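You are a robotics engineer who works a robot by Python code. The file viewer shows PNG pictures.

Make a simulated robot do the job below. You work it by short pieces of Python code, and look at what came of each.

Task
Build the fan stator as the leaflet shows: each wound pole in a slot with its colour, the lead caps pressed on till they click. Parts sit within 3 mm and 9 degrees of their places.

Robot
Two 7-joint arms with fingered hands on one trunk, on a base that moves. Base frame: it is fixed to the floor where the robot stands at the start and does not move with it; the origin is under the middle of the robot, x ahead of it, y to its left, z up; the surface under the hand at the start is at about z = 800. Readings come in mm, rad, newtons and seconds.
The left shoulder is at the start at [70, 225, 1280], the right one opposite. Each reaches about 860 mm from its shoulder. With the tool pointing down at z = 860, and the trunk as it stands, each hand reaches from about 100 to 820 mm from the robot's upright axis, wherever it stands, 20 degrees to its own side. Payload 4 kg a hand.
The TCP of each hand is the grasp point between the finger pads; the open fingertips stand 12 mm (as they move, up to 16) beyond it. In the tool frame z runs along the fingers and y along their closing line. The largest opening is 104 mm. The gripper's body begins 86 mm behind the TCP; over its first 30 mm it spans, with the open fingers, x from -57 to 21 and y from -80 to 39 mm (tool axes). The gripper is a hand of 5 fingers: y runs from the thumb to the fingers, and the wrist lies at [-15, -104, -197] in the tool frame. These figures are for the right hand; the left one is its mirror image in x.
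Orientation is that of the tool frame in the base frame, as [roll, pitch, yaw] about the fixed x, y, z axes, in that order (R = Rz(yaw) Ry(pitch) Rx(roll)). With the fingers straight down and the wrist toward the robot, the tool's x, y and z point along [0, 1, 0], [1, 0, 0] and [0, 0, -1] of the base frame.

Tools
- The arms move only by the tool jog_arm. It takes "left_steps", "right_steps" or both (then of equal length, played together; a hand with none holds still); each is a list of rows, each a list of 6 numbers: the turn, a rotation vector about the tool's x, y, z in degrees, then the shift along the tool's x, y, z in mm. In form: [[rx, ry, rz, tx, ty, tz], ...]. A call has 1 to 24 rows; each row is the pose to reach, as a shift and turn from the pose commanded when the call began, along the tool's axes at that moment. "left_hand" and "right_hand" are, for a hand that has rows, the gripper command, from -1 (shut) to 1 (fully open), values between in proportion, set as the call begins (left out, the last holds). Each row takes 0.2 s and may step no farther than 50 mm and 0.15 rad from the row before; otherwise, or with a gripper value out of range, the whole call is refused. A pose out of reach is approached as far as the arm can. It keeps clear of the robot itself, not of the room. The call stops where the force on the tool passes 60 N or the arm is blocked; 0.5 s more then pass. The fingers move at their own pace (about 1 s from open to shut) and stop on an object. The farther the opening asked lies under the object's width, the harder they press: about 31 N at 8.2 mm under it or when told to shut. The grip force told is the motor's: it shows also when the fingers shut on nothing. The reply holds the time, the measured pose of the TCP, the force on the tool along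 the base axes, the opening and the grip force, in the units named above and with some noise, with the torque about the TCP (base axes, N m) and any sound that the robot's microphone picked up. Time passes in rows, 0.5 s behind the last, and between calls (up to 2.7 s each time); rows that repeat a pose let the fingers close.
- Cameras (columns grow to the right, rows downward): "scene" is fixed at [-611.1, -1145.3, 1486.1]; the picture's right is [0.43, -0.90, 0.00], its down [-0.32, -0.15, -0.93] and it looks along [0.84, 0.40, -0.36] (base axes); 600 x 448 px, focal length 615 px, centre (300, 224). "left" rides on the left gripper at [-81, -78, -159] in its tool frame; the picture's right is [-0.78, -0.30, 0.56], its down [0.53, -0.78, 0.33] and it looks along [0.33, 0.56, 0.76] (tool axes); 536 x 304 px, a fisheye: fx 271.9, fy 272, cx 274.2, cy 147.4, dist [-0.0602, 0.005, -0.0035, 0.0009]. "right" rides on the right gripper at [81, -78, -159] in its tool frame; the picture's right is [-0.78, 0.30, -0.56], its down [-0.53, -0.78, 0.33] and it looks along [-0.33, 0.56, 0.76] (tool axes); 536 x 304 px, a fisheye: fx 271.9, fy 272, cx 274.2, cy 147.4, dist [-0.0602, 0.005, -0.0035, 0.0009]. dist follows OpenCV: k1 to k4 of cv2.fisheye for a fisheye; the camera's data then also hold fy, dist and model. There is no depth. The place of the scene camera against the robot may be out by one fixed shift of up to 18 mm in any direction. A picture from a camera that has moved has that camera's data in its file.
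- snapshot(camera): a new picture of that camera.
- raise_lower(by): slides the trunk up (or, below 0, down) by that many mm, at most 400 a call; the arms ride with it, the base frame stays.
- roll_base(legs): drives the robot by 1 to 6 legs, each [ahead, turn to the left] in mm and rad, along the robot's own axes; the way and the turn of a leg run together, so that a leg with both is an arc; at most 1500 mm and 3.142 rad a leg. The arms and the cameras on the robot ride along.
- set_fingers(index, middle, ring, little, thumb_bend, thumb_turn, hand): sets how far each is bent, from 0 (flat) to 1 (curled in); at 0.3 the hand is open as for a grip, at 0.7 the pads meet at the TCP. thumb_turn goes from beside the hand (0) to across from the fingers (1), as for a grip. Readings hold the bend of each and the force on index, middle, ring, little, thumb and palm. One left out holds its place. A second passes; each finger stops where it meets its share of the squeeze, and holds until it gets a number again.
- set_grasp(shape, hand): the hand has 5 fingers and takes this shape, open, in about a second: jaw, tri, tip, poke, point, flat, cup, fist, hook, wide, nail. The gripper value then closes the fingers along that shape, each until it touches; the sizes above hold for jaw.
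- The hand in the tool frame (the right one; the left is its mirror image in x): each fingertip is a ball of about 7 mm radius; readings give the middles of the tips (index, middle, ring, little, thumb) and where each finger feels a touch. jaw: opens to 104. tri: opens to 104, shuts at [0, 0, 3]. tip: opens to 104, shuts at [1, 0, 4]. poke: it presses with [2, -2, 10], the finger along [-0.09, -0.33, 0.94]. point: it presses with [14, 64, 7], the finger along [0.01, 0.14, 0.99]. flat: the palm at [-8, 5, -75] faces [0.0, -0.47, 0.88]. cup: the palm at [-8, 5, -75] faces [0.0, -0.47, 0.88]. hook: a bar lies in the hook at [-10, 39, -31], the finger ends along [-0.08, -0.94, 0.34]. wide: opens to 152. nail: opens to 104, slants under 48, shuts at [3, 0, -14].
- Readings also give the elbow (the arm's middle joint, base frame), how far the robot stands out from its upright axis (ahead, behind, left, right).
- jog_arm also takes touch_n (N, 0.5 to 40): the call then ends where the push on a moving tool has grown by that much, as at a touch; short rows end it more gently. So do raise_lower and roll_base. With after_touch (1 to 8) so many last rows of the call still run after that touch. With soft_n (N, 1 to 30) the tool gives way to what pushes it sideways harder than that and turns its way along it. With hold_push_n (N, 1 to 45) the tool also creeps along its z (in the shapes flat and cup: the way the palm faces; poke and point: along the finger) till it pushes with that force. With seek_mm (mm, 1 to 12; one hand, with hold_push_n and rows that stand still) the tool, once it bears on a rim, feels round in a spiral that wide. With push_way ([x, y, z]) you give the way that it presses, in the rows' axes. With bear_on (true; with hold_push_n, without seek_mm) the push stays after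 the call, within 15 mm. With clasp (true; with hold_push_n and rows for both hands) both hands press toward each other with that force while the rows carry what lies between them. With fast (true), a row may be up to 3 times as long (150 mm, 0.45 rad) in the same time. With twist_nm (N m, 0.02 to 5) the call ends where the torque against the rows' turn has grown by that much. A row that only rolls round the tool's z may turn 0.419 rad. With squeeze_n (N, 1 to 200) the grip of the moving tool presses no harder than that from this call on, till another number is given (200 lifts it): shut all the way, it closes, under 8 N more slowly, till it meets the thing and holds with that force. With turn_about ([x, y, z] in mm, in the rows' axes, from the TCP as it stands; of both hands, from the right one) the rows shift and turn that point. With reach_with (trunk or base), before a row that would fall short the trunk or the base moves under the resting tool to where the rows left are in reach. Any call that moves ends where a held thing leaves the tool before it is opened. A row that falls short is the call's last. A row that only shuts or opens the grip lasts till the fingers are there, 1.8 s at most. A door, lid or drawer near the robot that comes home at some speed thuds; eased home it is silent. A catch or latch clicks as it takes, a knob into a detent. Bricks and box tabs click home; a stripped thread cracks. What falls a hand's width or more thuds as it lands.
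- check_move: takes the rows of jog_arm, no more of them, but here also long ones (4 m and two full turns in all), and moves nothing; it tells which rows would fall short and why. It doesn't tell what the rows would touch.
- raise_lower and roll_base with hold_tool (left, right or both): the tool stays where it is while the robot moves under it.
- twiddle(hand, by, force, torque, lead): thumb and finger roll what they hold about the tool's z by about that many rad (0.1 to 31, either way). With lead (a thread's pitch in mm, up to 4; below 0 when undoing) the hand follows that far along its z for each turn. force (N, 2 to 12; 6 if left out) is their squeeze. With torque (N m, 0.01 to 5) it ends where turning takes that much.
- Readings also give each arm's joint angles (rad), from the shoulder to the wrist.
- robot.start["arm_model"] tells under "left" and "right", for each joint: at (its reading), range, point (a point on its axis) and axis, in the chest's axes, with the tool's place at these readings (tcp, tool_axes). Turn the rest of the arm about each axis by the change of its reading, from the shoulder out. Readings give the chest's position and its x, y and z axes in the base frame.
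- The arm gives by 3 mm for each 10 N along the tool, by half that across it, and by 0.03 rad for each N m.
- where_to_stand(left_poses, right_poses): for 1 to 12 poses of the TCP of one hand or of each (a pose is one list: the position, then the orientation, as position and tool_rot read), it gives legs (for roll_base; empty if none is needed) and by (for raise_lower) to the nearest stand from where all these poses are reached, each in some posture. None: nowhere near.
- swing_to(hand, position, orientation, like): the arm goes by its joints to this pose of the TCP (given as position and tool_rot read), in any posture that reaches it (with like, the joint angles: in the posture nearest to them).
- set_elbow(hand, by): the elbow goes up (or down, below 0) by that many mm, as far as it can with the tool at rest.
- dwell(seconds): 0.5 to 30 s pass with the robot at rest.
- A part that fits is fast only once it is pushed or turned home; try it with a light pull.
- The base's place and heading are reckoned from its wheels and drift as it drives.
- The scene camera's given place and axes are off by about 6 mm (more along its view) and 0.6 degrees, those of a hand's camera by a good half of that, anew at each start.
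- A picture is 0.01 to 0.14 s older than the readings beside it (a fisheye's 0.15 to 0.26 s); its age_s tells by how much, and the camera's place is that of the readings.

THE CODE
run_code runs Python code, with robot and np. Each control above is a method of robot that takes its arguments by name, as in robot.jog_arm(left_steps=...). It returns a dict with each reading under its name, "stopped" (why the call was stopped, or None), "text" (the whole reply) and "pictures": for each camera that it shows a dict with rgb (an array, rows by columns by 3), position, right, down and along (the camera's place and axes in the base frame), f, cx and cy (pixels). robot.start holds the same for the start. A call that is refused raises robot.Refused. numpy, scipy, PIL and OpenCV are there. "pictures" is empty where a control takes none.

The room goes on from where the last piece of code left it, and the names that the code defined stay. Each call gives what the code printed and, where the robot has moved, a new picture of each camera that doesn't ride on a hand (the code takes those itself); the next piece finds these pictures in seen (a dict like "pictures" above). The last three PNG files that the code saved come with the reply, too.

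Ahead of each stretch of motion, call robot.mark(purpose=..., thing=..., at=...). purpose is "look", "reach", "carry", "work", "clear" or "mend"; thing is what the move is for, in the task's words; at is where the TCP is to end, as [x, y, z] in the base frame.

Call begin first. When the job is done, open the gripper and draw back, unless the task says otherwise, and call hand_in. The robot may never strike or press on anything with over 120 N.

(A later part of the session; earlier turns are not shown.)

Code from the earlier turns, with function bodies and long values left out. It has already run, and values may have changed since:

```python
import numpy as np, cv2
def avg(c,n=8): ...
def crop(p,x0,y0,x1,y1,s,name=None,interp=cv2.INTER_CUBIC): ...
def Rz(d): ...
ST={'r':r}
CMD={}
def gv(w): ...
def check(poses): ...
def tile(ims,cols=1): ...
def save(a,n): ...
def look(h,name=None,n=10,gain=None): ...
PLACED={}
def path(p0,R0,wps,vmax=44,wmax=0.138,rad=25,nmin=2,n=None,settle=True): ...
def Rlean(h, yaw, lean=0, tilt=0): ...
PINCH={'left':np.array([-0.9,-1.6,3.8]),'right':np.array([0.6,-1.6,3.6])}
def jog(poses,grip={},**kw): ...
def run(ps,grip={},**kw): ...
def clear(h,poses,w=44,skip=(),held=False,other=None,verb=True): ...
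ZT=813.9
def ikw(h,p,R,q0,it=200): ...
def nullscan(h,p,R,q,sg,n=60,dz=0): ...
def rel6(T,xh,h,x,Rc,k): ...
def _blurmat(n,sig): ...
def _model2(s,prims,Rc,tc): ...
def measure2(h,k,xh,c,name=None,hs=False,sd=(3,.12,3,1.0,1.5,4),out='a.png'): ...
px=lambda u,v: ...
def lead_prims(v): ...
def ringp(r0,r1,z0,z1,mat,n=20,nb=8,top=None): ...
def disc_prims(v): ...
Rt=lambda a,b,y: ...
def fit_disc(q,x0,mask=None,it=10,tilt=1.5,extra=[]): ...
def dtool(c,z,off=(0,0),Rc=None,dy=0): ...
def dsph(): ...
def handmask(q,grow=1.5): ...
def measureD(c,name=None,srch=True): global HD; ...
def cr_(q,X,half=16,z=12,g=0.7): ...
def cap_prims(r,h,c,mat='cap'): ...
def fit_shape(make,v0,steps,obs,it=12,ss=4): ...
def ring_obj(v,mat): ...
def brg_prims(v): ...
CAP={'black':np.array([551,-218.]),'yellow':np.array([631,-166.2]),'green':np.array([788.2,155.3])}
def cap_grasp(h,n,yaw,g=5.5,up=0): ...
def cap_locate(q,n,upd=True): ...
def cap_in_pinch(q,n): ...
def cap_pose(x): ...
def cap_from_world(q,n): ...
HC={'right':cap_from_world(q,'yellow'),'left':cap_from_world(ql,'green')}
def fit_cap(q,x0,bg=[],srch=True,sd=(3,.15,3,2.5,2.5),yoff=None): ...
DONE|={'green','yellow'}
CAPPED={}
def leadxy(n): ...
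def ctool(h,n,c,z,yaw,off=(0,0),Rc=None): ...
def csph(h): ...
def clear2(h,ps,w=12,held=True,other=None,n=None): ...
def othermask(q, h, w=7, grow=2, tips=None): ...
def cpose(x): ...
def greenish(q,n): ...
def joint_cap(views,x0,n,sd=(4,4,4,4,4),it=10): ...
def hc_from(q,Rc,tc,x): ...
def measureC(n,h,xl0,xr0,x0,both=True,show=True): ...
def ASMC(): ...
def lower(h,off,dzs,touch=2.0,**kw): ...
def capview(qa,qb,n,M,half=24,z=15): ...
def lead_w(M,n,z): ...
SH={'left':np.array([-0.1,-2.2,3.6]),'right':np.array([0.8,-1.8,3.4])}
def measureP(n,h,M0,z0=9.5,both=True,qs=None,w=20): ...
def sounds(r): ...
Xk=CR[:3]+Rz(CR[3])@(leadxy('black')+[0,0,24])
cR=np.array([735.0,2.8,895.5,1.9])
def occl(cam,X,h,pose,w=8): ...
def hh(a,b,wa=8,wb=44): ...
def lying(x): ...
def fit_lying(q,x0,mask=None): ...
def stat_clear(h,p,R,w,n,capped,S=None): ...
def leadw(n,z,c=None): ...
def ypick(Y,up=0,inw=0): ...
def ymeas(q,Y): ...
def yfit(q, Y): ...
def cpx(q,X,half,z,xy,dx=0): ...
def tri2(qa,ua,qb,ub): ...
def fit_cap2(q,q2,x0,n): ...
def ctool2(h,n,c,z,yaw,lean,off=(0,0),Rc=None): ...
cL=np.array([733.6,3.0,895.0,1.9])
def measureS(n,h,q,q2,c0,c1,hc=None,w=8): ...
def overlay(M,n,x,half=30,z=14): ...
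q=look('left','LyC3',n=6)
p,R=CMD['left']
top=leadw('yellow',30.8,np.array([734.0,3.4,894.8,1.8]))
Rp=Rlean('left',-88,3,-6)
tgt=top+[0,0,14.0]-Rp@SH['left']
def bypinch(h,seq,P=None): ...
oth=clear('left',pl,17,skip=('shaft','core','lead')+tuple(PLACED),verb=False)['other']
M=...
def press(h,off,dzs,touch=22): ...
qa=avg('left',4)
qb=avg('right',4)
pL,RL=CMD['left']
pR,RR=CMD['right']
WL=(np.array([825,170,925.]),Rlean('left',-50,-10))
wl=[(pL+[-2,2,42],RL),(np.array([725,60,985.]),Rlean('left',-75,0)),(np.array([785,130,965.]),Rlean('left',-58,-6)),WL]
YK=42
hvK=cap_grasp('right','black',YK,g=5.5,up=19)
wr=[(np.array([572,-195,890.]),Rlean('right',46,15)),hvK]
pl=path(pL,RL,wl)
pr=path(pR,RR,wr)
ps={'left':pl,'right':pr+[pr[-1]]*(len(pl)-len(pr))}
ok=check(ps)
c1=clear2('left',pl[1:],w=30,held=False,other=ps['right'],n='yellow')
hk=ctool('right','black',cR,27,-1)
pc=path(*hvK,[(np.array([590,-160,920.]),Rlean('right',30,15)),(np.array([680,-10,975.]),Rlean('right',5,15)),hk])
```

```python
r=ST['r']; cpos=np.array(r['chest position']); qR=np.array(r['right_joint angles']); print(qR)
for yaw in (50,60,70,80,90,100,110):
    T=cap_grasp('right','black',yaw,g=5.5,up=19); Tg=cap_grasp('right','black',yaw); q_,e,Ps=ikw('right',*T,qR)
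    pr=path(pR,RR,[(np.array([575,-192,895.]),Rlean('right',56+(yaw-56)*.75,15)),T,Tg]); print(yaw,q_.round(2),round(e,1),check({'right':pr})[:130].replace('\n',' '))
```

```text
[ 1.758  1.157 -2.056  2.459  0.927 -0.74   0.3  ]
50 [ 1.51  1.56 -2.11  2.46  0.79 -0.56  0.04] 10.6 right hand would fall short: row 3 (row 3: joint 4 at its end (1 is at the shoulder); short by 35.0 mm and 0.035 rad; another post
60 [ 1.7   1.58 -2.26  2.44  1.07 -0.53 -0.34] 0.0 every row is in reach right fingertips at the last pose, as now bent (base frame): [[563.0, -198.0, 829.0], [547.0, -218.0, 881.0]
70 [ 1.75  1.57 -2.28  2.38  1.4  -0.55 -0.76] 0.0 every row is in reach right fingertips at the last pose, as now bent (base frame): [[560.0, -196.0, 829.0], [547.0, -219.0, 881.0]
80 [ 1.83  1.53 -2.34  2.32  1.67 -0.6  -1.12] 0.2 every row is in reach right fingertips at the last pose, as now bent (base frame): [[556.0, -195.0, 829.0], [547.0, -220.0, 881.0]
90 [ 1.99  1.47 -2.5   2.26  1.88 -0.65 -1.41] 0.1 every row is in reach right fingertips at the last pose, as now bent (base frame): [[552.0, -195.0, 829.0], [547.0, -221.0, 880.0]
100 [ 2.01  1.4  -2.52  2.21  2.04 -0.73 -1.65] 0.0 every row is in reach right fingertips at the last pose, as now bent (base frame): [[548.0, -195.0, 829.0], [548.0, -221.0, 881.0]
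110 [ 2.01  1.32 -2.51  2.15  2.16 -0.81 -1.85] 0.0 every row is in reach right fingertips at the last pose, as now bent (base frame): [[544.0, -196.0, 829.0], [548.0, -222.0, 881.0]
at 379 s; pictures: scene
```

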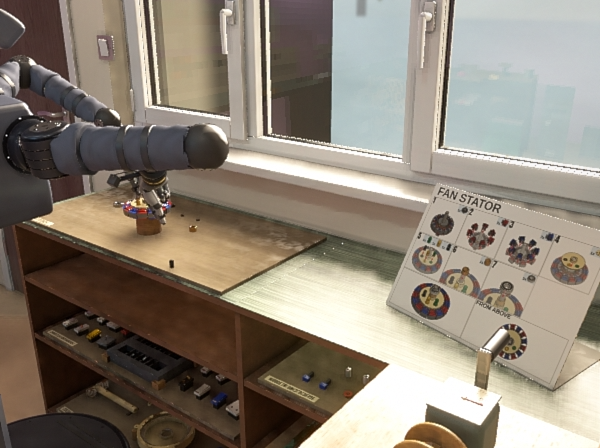

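```python
YK=72; hvK=cap_grasp('right','black',YK,g=5.5,up=19); gK=cap_grasp('right','black',YK)
pr=path(pR,RR,[(np.array([575,-192,895.]),Rlean('right',68,15)),hvK],n=7); ps={'left':pl,'right':pr+[pr[-1]]*(len(pl)-len(pr))}
ok=check(ps); c1=clear2('left',pl[1:],w=30,held=False,other=ps['right'],n='yellow'); c2=clear('right',ps['right'],30,other=pl); print(ok[:30])
for yk in (-1,8,16):
    hk=ctool('right','black',cR,27,yk); pc=path(*gK,[(gK[0]+[5,3,40],gK[1]),(np.array([625,-140,930.]),Rlean('right',55,15)),(np.array([690,-20,985.]),Rlean('right',22,15)),(hk[0]+[-5,0,22],hk[1]),hk]); c_=check({'right':pr[::2]+[pr[-1]]+pc})
    T=ctool('right','black',cR,10,yk); print(yk,c_[:110].replace('\n',' '),stat_clear('right',*T,17,'black',['green','yellow']),min(hh(a,WL,8,40) for a in pc).round(0))
if ok.startswith('every'):
    robot.mark(purpose='reach',thing='black lead cap',at=gK[0].round(0).tolist())
    r=run(ps,{'left':gv(45),'right':gv(27)})
    q=look('right','RpK'); q2=look('left','LpK'); roi=cap_locate(q,'black'); cap_in_pinch(q,'black')
    save(tile([crop(q,0,0,536,304,1.7),crop(q2,0,0,536,304,1.7)],2),'a.png'); save(roi.view(10),'b.png')
```

```text
left {'green': (6.9, 0, 0), 'shaft': (10.4, 0, 0), 'hub': (17.4, 0, 0), 'black': (22.3, 0, 15)}
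right clearance {'black': (12.4, 6, 15)}
every row is in reach
left fin
-1 right hand would fall short: row 16, 17, 18, 19 (row 16: the arm would meet the other arm; short by 5.0 mm and {'shaft': (13.0, 0), 'hub': (7.5, 0), 'disc': (9.5, 0), 'yellow': (8.7, 15), 'green': (36.1, 15)} 39.0
8 right hand would fall short: row 16, 17, 18 (row 16: the arm would meet the other arm; short by 12.0 mm and 0. {'shaft': (13.8, 8), 'hub': (10.2, 0), 'disc': (9.5, 0), 'yellow': (6.8, 16), 'green': (34.1, 15)} 61.0
16 right hand would fall short: row 15, 16, 17 (row 15: the arm would meet the other arm; short by 3.0 mm and 0.0 {'shaft': (14.6, 8), 'hub': (11.8, 15), 'disc': (9.5, 0), 'yellow': (4.2, 16), 'green': (32.4, 15)} 80.0
L at [825.3 170.  924.9] d [ 0.3  0.  -0.1] dR [-0.3  -0.11  0.02] F [-0.2, -0.4, -0.4] w 44.2 g 0.1
R at [ 550.5 -217.9  851.4] d [-0.7 -1.5 -0.1] dR [-0.07  0.15 -0.3 ] F [-0.1, -0.5, -0.1] w 26.2 g 0.0
  t 381.2 stop None chest z 1174.1 
black [ 551.95 -219.74] moved [ 0.9 -1.7] fit 0.54
  cap top from pinch: along y -1.0, across -1.6, up -13.5
at 381 s; pictures: scene, a.png, b.png
```

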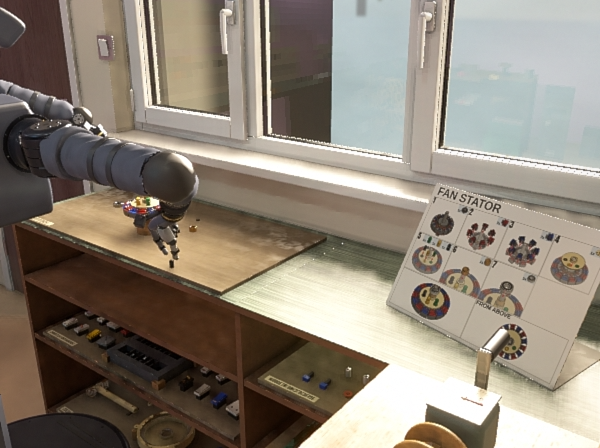

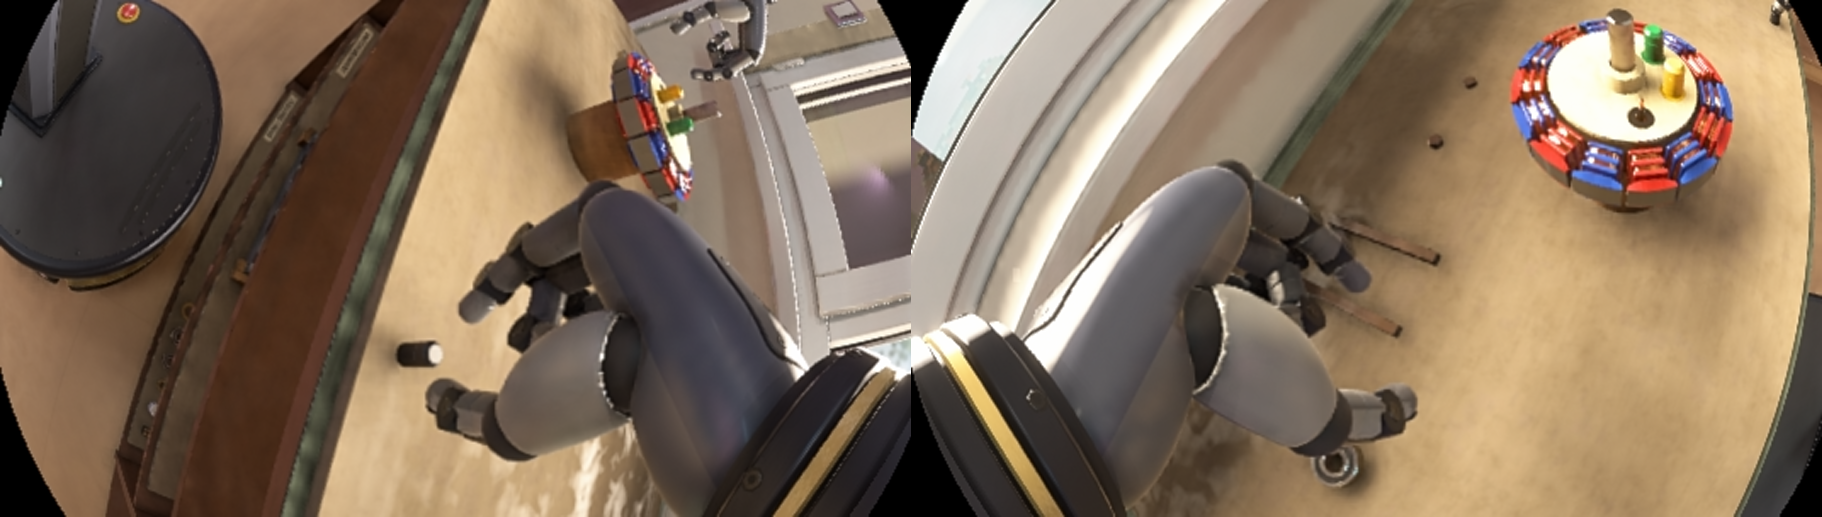

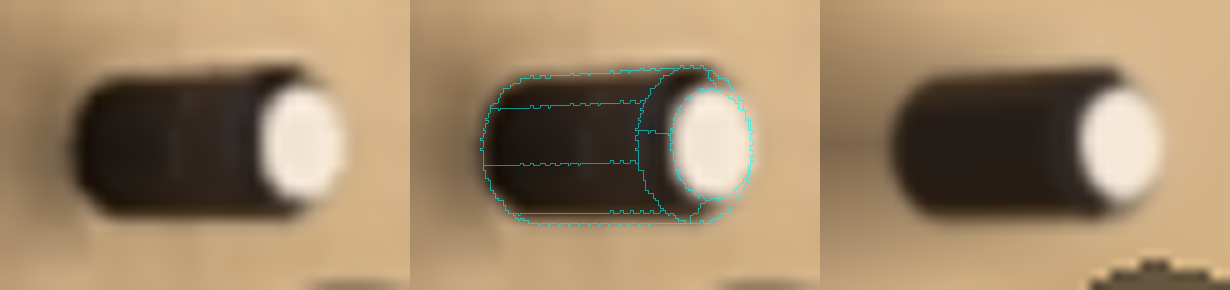

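```python
g_=cap_grasp('right','black',YK,g=5.8); xt=Rz(YK)@[0,1,0]; tgt=g_[0]+xt*1.3; p,R=CMD['right']; print(tgt-p)
r=jog({'right':[(np.r_[tgt[:2],p[2]-5],g_[1]),(tgt+[0,0,5],g_[1]),(tgt+[0,0,.3],g_[1]),(tgt,g_[1])]},{'right':gv(22)})
q=look('right','RgK'); roi=cap_locate(q,'black'); d=cap_in_pinch(q,'black'); print(r['right_fingertips'])
save(tile([roi.view(10),cr_(q,np.r_[CAP['black'],ZT+14],36,10)]),'b.png')
hk=ctool('right','black',cR,27,3); pc=path(*CMD['right'],[(gK[0]+[5,3,40],gK[1]),(np.array([625,-140,930.]),Rlean('right',55,15)),(np.array([690,-20,985.]),Rlean('right',22,15)),(hk[0]+[-5,0,22],hk[1]),hk]); print(check({'right':pc})[:200])
```

```text
[ -0.07558932  -1.0255592  -19.32798312]
R at [ 550.6 -217.8  831.7] d [-0.3 -0.1 -0.4] dR [-0.07  0.22  0.26] F [0.0, -0.1, -0.2] w 18.1 g 0.2
  t 382.2 stop None chest z 1174.1 
black [ 551.84 -219.96] moved [-0.1 -0.2] fit 1.34
  cap top from pinch: along y -0.3, across -1.4, up 5.9
[[-0.4, 17.3, 3.3], [-9.2, -4.5, -48.9], [-25.1, -7.3, -56.3], [-36.4, -8.6, -62.4], [0.1, -17.4, 3.1]]
every row is in reach
right fingertips at the last pose, as now bent (base frame): [[745.0, 29.0, 938.0], [723.0, 33.0, 990.0], [721.0, 20.0, 1002.0], [720.0, 11.0, 1011.0], [710.0, 28.0, 939.0]]
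at 382 s; pictures: scene, b.png
```

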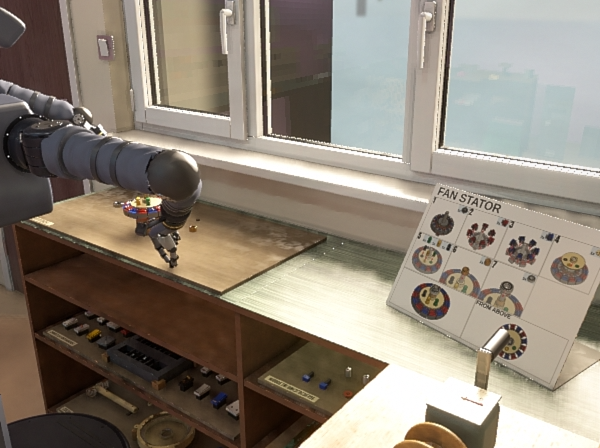

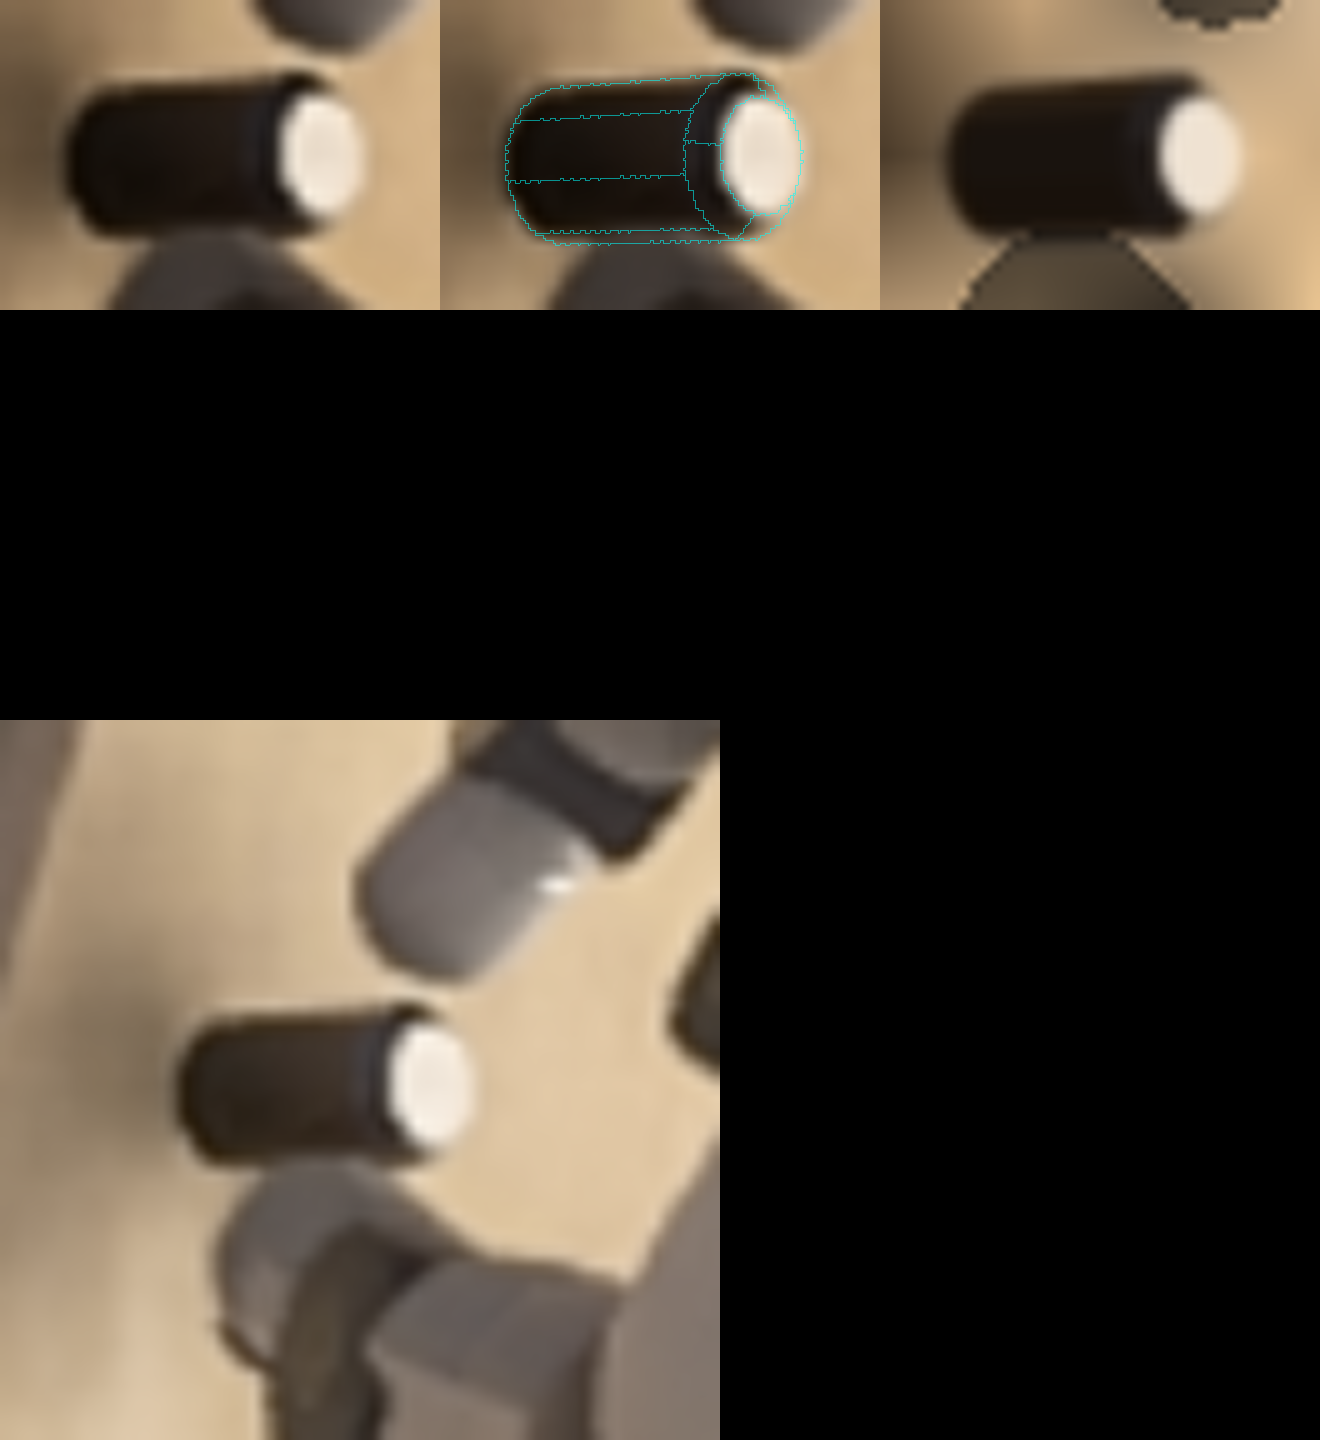

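```python
p,R=CMD['right']
r=jog({'right':[(p,R)]},{'right':-1},squeeze_n=6)
def gripinfo(r,h):
    t=np.array(r[h+'_fingertips'])[[0,4]]; c=r.get(h+'_touch'); print('tips',t.tolist(),r[h+'_finger forces'][::4],'touch offset',None if not c or not c[0] or not c[4] else (np.array(c[::4]).mean(0)-t.mean(0)).round(1))
gripinfo(r,'right')
q=look('right','RgK2',n=6); x0=cap_from_world(q,'black'); print(x0.round(2)); xh,roi=fit_cap(q,x0); save(roi.view(12),'a.png')
```

```text
R at [ 550.5 -217.7  831.9] d [-0.2 -0.1 -0.2] dR [-0.01  0.1   0.09] F [-0.05, 0.23, 0.08] w 7.7 g 5.8
  t 383.5 stop None chest z 1174.1 
tips [[0.7, 10.1, 4.3], [0.2, -12.3, 3.1]] [5.6, 5.6] touch offset [-0.6  1.  -0.1]
[-0.88 -1.96  4.12 -0.09 14.86]
right cap [-1.82 -1.71  3.91  2.6  15.87] tips [ 0.7 10.1  4.3] [  0.2 -12.3   3.1] pinch in cap: across 2.2, 6.4 under the top fit 1.21
at 384 s; pictures: scene, a.png
```

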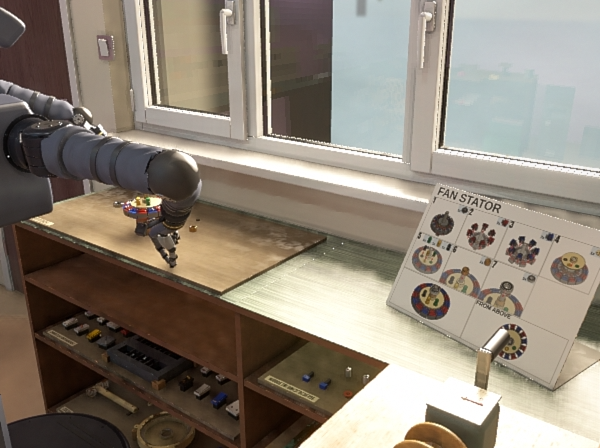

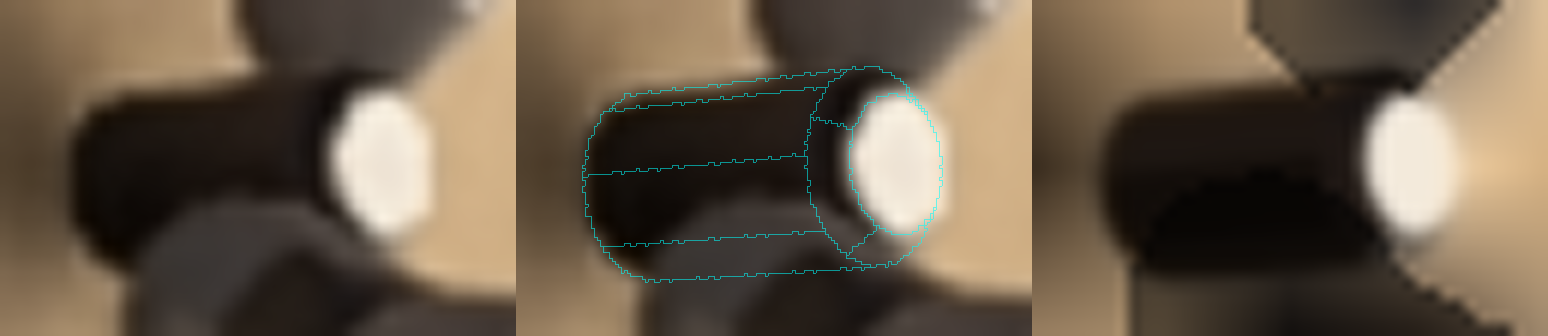

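```python
HC['right']=np.r_[(x0[:3]+xh[:3])/2,1.5,15.3]; DONE.add('black'); p,R=CMD['right']
hk=ctool('right','black',cR,28,3)
pc=path(p,R,[(p+[4,3,40],R),(np.array([625,-140,930.]),Rlean('right',55,15)),(np.array([680,-15,988.]),Rlean('right',22,15)),(hk[0]+[-7,3,26],hk[1]),hk]); ps={'right':pc}
ok=check(ps); c1=clear2('right',pc,w=8,n='black'); oth=clear('right',pc,8,skip=('shaft','core','lead')+tuple(PLACED),verb=False)['other']; print(len(pc),ok[:30],oth)
if ok.startswith('every') and min(v[0] for v in c1.values())>6 and oth[0]>20:
    robot.mark(purpose='carry',thing='black lead cap',at=ctool('right','black',cR,10,3)[0].round(0).tolist())
    r=run(ps); gripinfo(r,'right')
    q=look('right','RhK',n=8); q2=look('left','LhK',n=8)
    M=measureS('black','right',q,q2,cR,cL); x,rois=joint_cap(M['V'],M['x0'],'black',sd=(3,3,3,3,3)); M['x']=x
    save(tile([overlay(M,'black',M['x0']),overlay(M,'black',x)]),'a.png')
```

```text
right {'shaft': (15.8, 10, 0), 'hub': (15.8, 12, 24), 'yellow': (17.8, 12, 15), 'disc': (20.8, 12, 24)}
13 every row is in reach
right fi (49.8, 11, 22)
R at [728.2  33.  942.6] d [ 1.3 -0.6  1.1] dR [ 0.09  0.06 -0.02] F [0.1, -0.7, 0.9] w 8.2 g 3.7
  t 386.6 stop None chest z 1177.1 
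tips [[1.3, 10.8, 4.0], [0.2, -12.3, 3.1]] [3.6, 3.6] touch offset [-2.5  0.4 -0.1]
own core [733.82   3.27 895.05   2.22  -0.38  -0.18] 1.68 cap by stored grip [ 1.8  -0.75 29.05] [0.4 0.2]
other core [735.09   3.61 894.44   1.73  -0.46   0.32] 1.49
cap bottom from lead [ 2.17 -1.69 29.17] tilt [ 0.81 -0.87] sd [0.04 0.06 0.08 0.22 0.2 ] fit 1.48
at 387 s; pictures: scene, a.png
```

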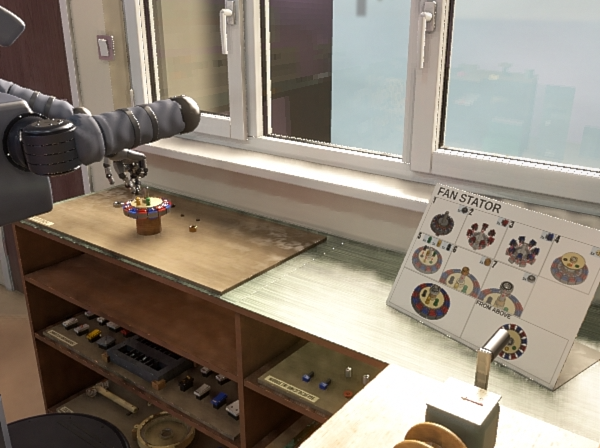

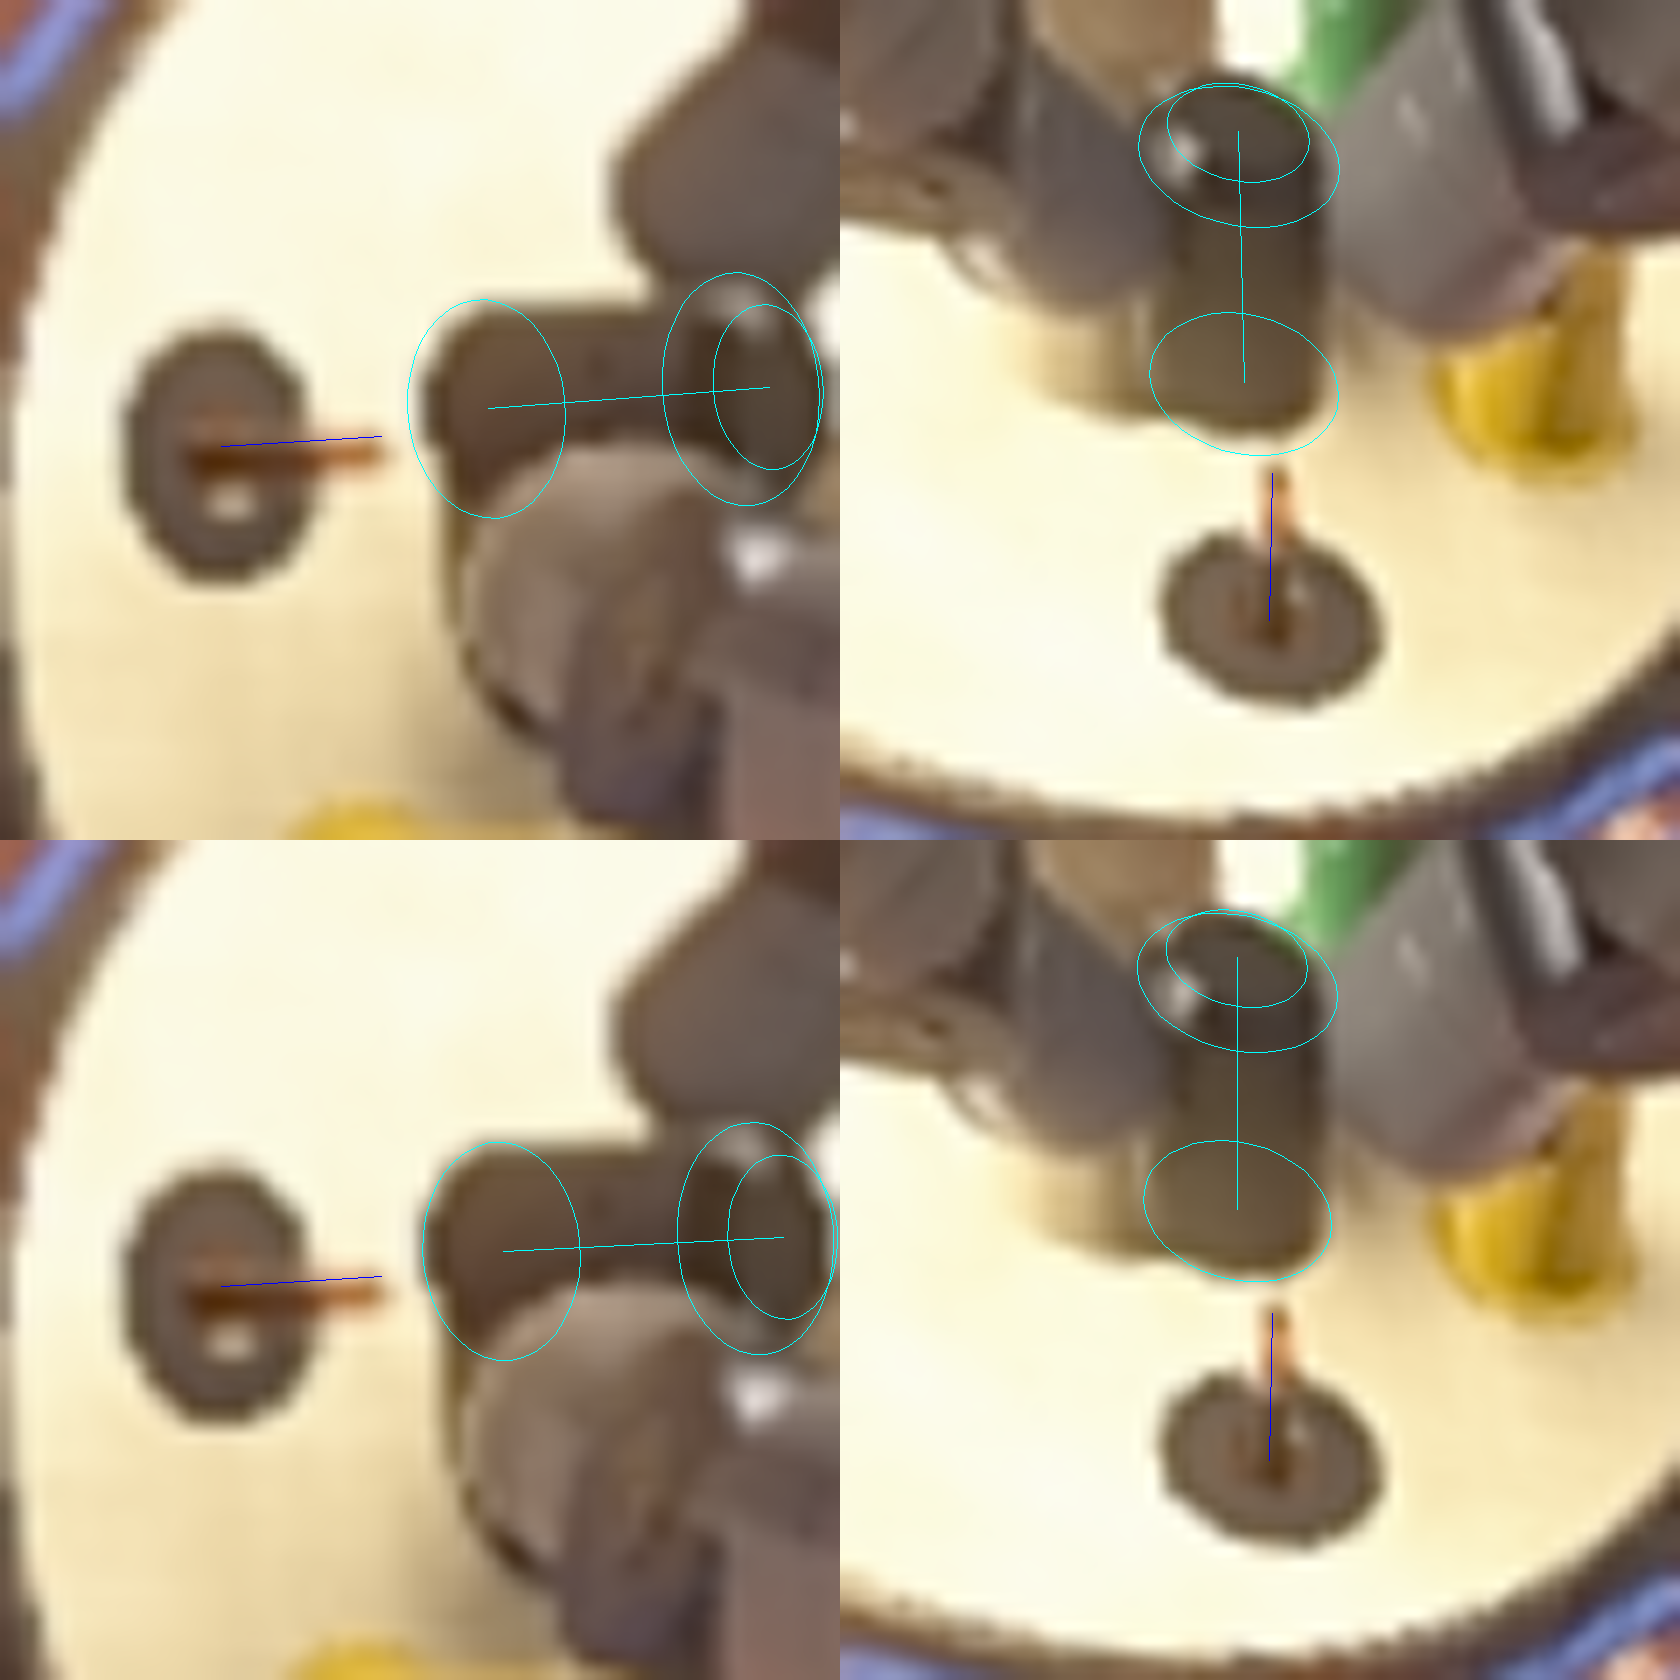

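```python
p,R=CMD['right']; t_=p+[-2.7,0.6,-4.6]
r=jog({'right':[(p+[-2.1,0.5,-1.8],R),(p+[-2.7,0.6,-3.9],R),(t_,R)]},touch_n=1.6); gripinfo(r,'right')
q=look('right','RhK2',n=8); q2=look('left','LhK2',n=8)
M=measureS('black','right',q,q2,M['xa'],M['xb']); x,rois=joint_cap(M['V'],M['x0'],'black',sd=(3,3,3,3,3)); M['x']=x
save(overlay(M,'black',x,26,16),'a.png')
```

```text
R at [724.1  34.1 939.1] d [-0.4 -0.   1.8] dR [ 0.1  -0.03  0.06] F [-0.3, 0.6, -0.4] w 8.3 g 2.5
  t 387.4 stop None chest z 1177.1 
tips [[1.3, 10.8, 4.0], [0.2, -12.3, 3.1]] [3.5, 3.6] touch offset [-1.2  0.8 -0.5]
own core [732.68   3.55 894.66   1.93  -0.15   0.06] 1.42 cap by stored grip [-0.12 -0.39 25.3 ] [ 0.2 -0.1]
other core [735.12   3.66 894.54   1.74  -0.06   0.04] 1.45
cap bottom from lead [-0.54 -0.3  27.  ] tilt [-0.4   0.31] sd [0.03 0.06 0.07 0.25 0.21] fit 1.78
at 387 s; pictures: scene, a.png
```

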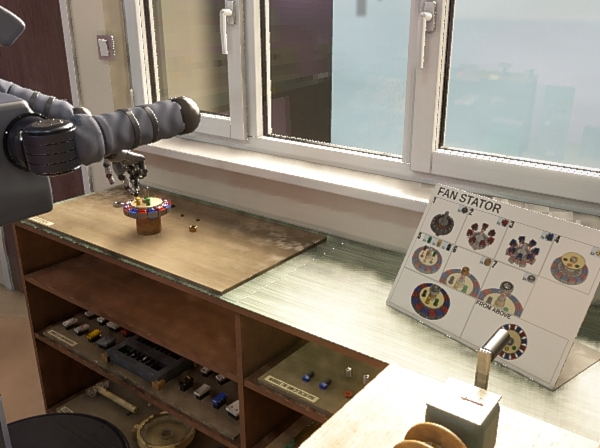

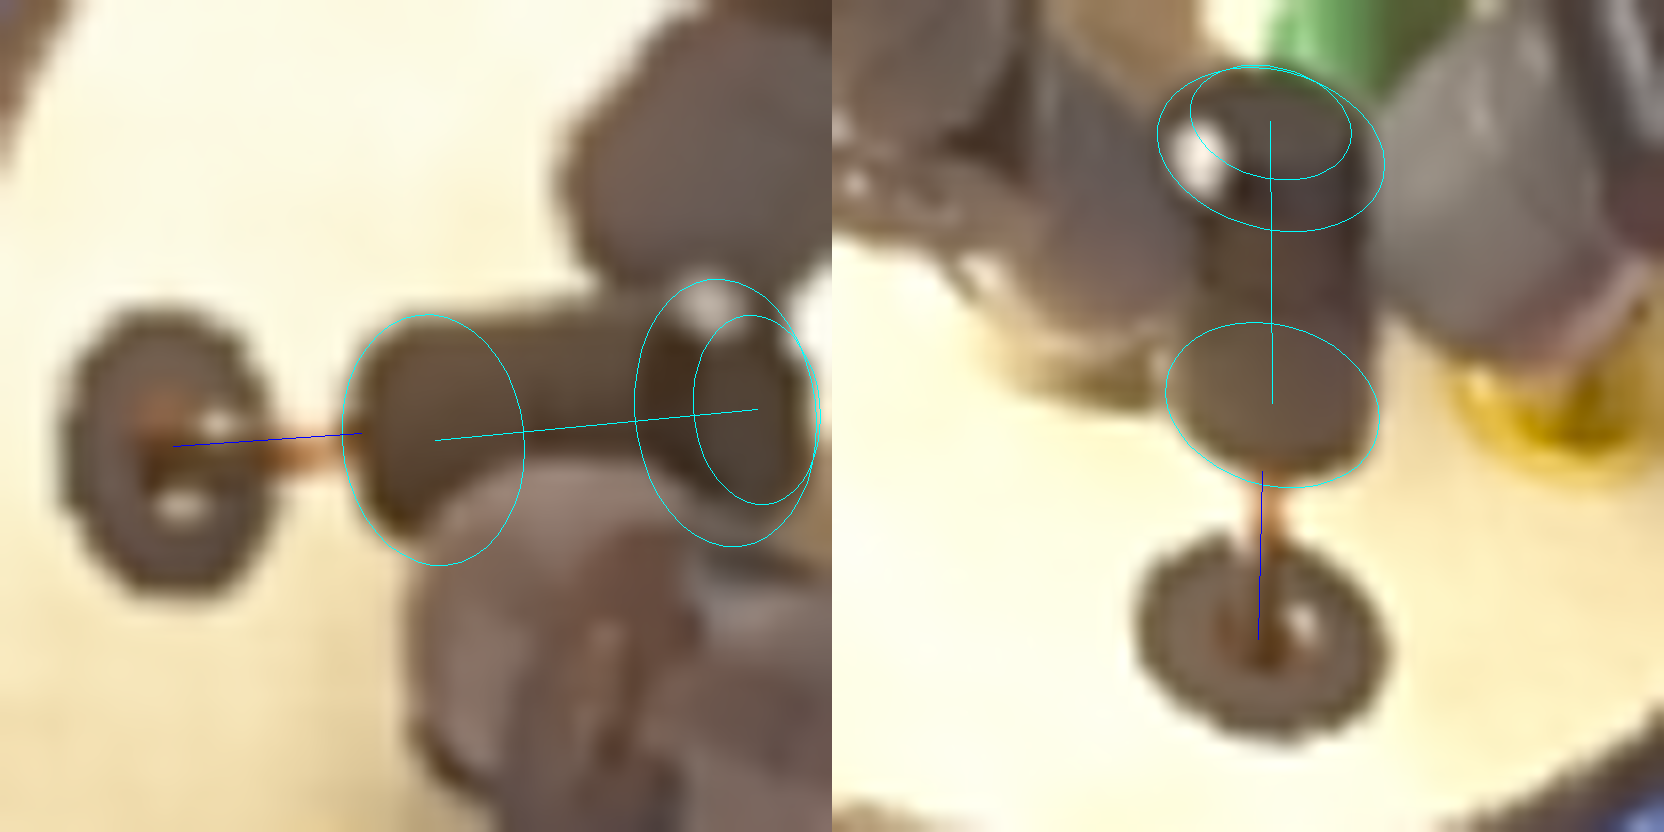

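```python
r=lower('right',(0.2,-0.2),[1.5,3,4.2,5.3,6.4,7.6,9.2,11,12.8,14.3,15.5,16.5,17.4,18.2],1.6); gripinfo(r,'right')
q=look('right','RhK3',n=6); q2=look('left','LhK3',n=6)
save(tile([cr_(v,Xk-[0,0,5],28,15,0.7) for v in (q,q2)],2),'b.png')
```

```text
R at [725.8  34.8 923.6] d [1.2 1.  4. ] dR [ 0.06 -0.01  0.01] F [-0.4, 0.3, 1.4] w 4.9 g 2.6
  t 390.6 stop stopped in row 13 (right hand): the force on the tool changed by as much as was asked; the commanded pose now  chest z 1177.1 
  went [  1.4   0.8 -14.2] [3.4, 0.1, 0.1, 0.0, 3.5, 0.1] [[-0.7, 6.2, 4.1], None, None, None, [-1.1, -5.3, 4.4]]
tips [[0.0, 11.4, 4.4], [0.2, -12.3, 3.1]] [3.4, 3.5] touch offset [-1.   0.9  0.5]
at 391 s; pictures: scene, b.png
```

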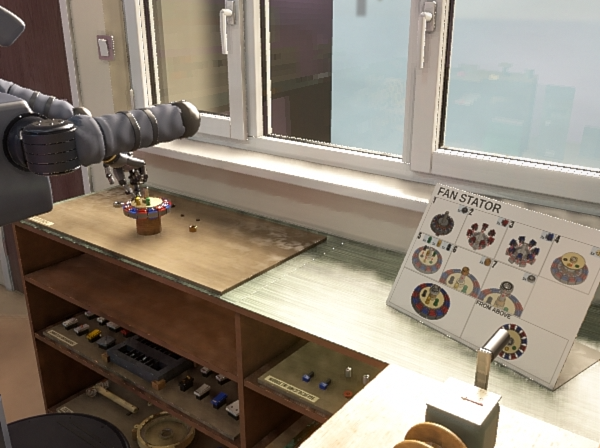

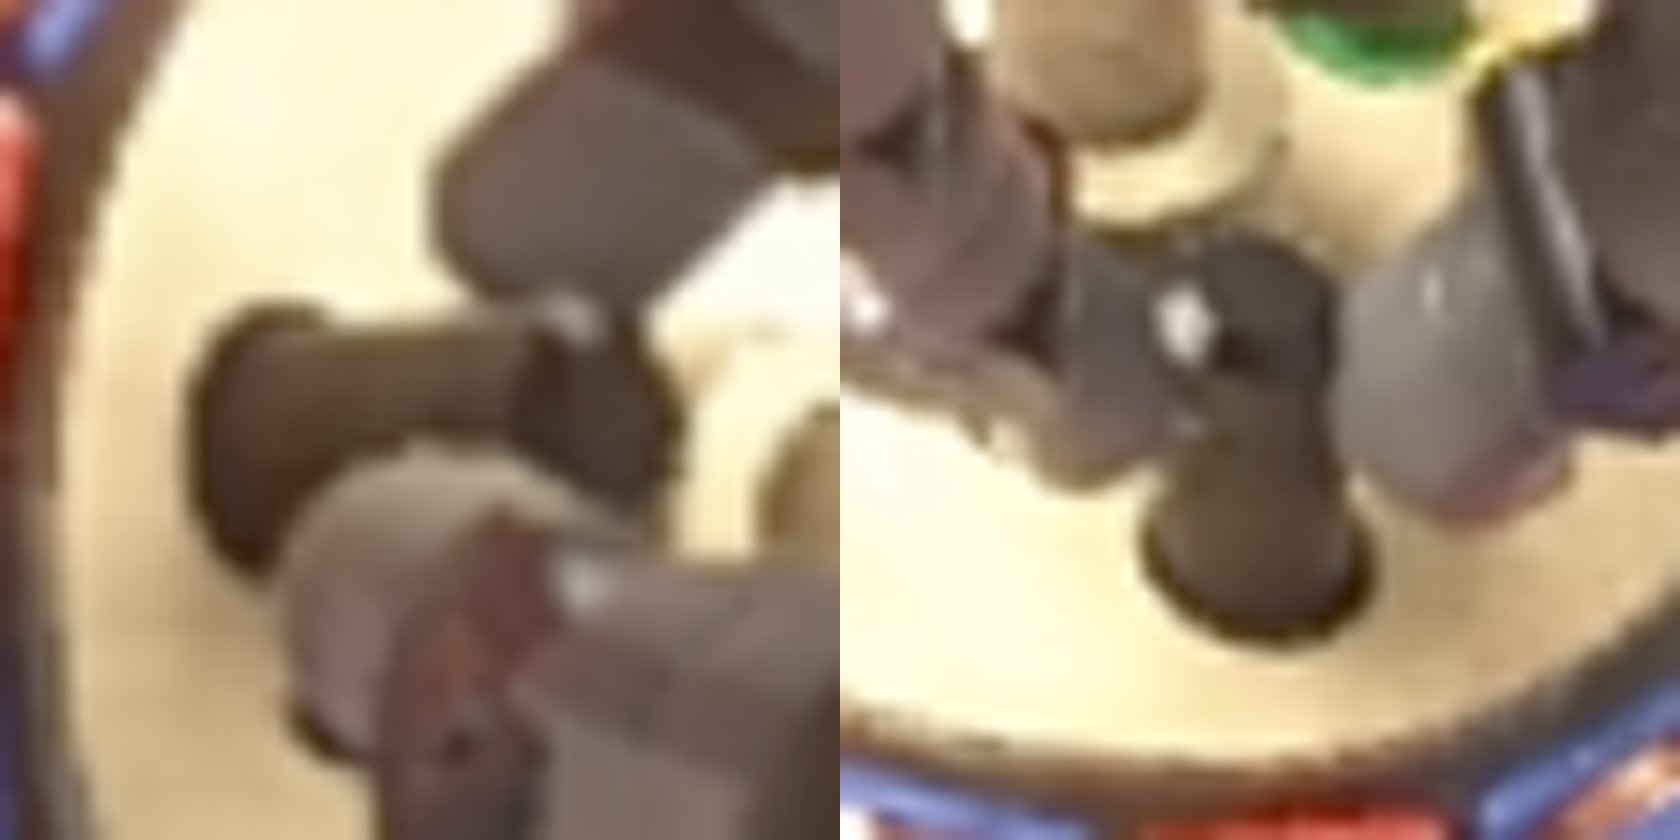

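```python
p,R=CMD['right']; top=leadw('black',30.6,np.array([734.0,3.3,895.0,1.9])); print(top)
SH['right']=np.array([0.4,-1.5,3.6]); Rp=Rlean('right',3,3,-6); tgt=top+[0,0,13.5]-Rp@SH['right']
pl=[(p+[0,0,0.5],R)]+path(p,R,[(p+[0,0,12],Rlean('right',3,12,-2)),(tgt,Rp)],rad=4); ps={'right':pl}; ok=check(ps); c1=clear2('right',pl,w=17,held=False,n='black'); print(len(pl),ok[:30],[a.round(0).tolist() for a,b in pl])
oth=clear('right',pl,17,skip=('shaft','core','lead')+tuple(PLACED),verb=False)['other']; print(oth)
if ok.startswith('every') and min(v[0] for v in c1.values())>3 and oth[0]>20:
    robot.mark(purpose='reach',thing='black lead cap',at=tgt.round(0).tolist())
    r=jog(ps,{'right':gv(18)}); print(r['right_fingertips'])
    M=measureP('black','right',M,z0=10.2,w=17); save(capview(M['q'],M['q2'],'black',M,32,12),'b.png')
```

```text
[724.21315485  31.65873167 925.6       ]
right {'disc': (10.7, 0, 15), 'yellow': (12.0, 0, 15), 'hub': (13.2, 0, 0), 'shaft': (15.9, 4, 0)}
5 every row is in reach
right fi [[726.0, 35.0, 924.0], [726.0, 35.0, 934.0], [726.0, 33.0, 940.0], [726.0, 32.0, 942.0], [726.0, 32.0, 943.0]]
(45.9, 2, 22)
R at [726.5  30.3 943.2] d [ 0.4 -1.3  0.6] dR [-0.03 -0.29  0.05] F [-0.5, 0.9, -0.3] w 16.7 g 0.1
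  t 392.6 stop None chest z 1177.1 
[[0.2, 16.8, 5.4], [-9.3, -3.9, -46.8], [-24.7, -6.8, -56.4], [-35.8, -8.1, -61.4], [0.3, -17.7, 3.2]]
own core [733.17   4.26 896.28   1.74  -0.06   0.53] 1.38
other core [735.16   4.52 894.9    1.91  -0.13  -0.09] 1.49
cap bottom from lead [-0.53 -0.3  10.89] tilt [ 0.67 -0.17] sd [0.04 0.07 0.09 0.27 0.18] fit 1.7
index, thumb from lead foot [[ 18.5  -1.2  39.4]
 [-15.6  -1.8  44.8]] cap top 31.3
at 393 s; pictures: scene, a.png, b.png
```

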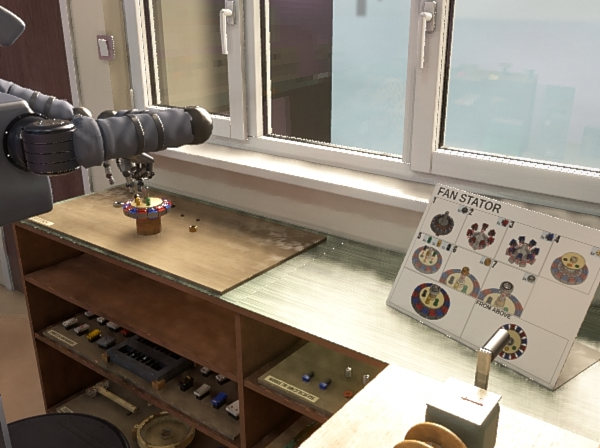

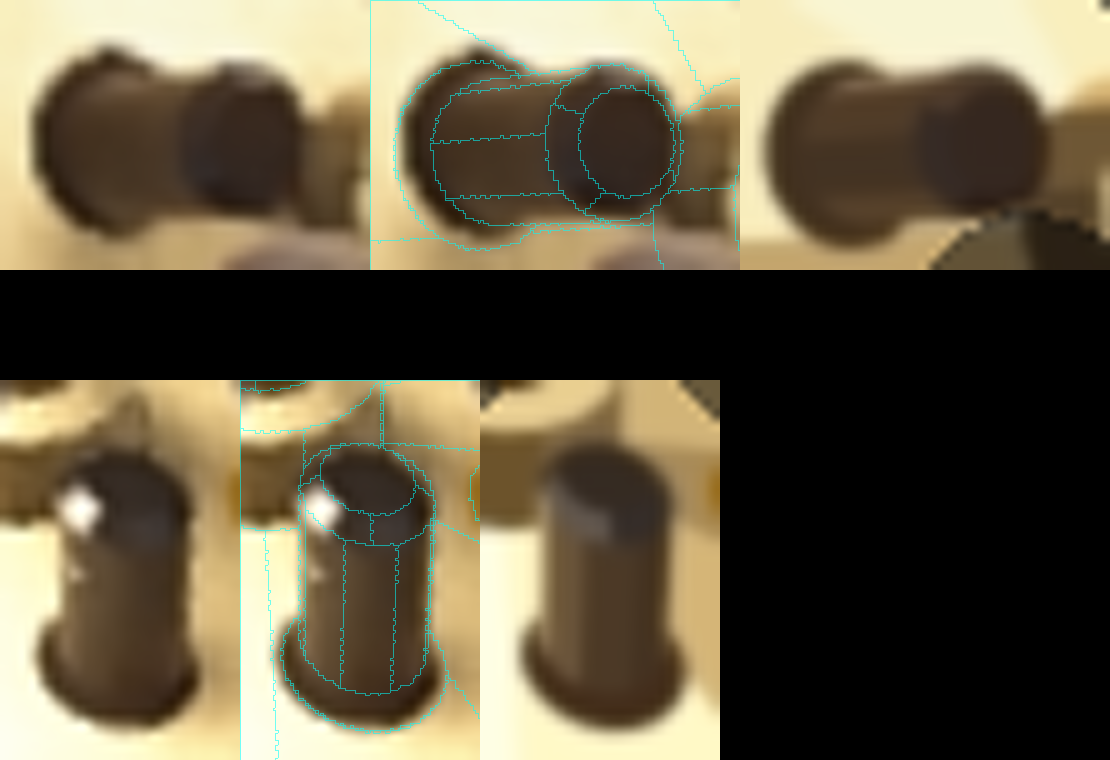

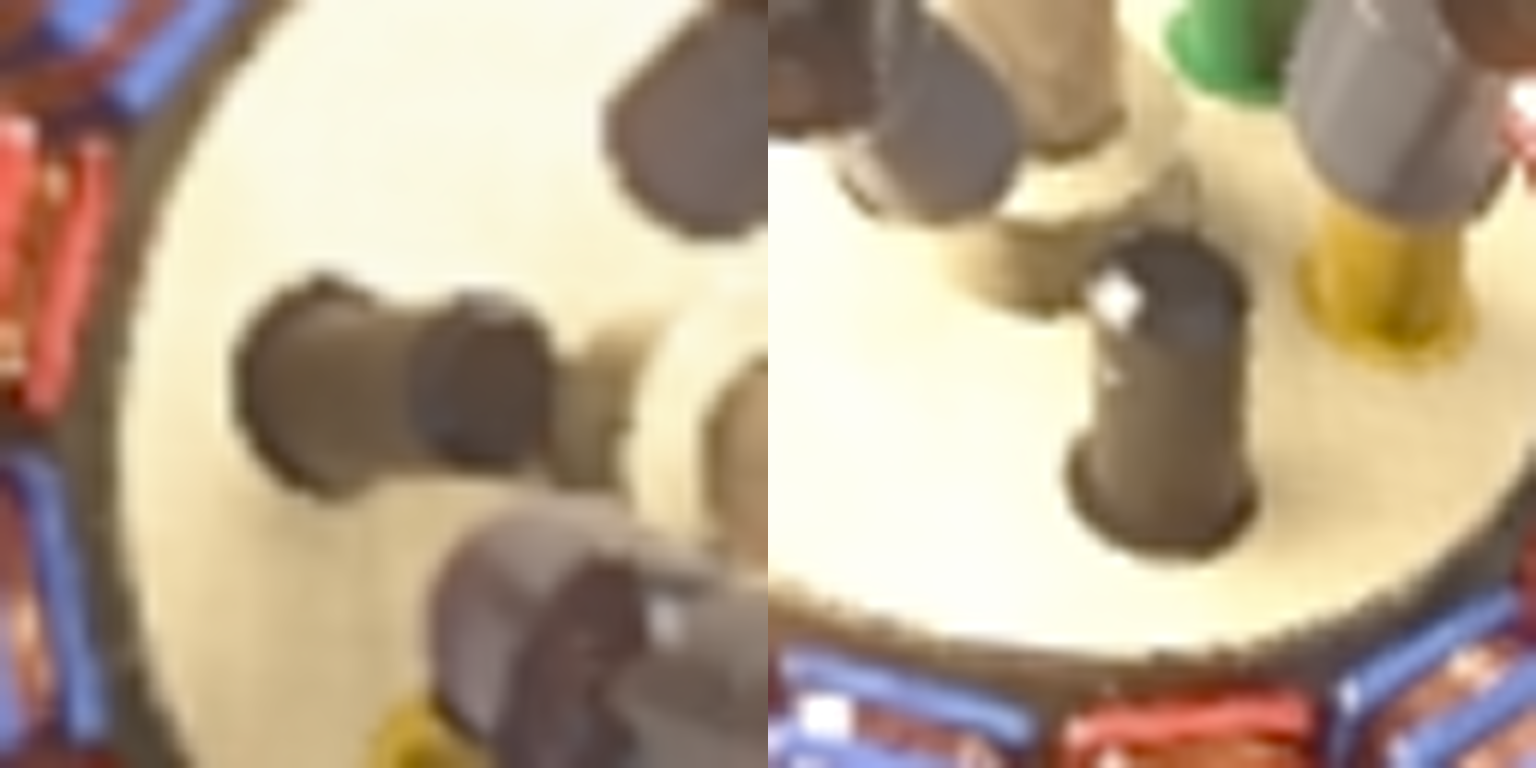

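```python
robot.mark(purpose='work',thing='black lead cap',at=(CMD['right'][0]-[0,0,9]).round(0).tolist())
r=press('right',(-1.1,-0.3),[0.3,1.5,3.8,5.8,7.3,8.7,10.1,11.5,12.8,14.1,15.3,16.3,17,17])
qa=avg('right',4); qb=avg('left',4)
save(tile([capview(M['q'],M['q2'],'black',M),capview(qa,qb,'black',M)]),'a.png')
```

```text
R at [727.7  30.7 933.6] d [ 2.6 -0.2  7.9] dR [ 0.17 -0.95 -0.28] F [4.3, -1.3, 18.6] w 0.0 g 5.2
  t 395.6 stop None chest z 1177.2 {'heard': 'snap'}
{'heard': 'snap'} [[2.4, 2.0, 3.2], [-1.2, -8.0, 3.3]] [23.9, 0.0, 0.0, 0.1, 0.1, 0.0] [[1.5, 2.4, 8.6], None, None, None, None]
at 396 s; pictures: scene, a.png
```

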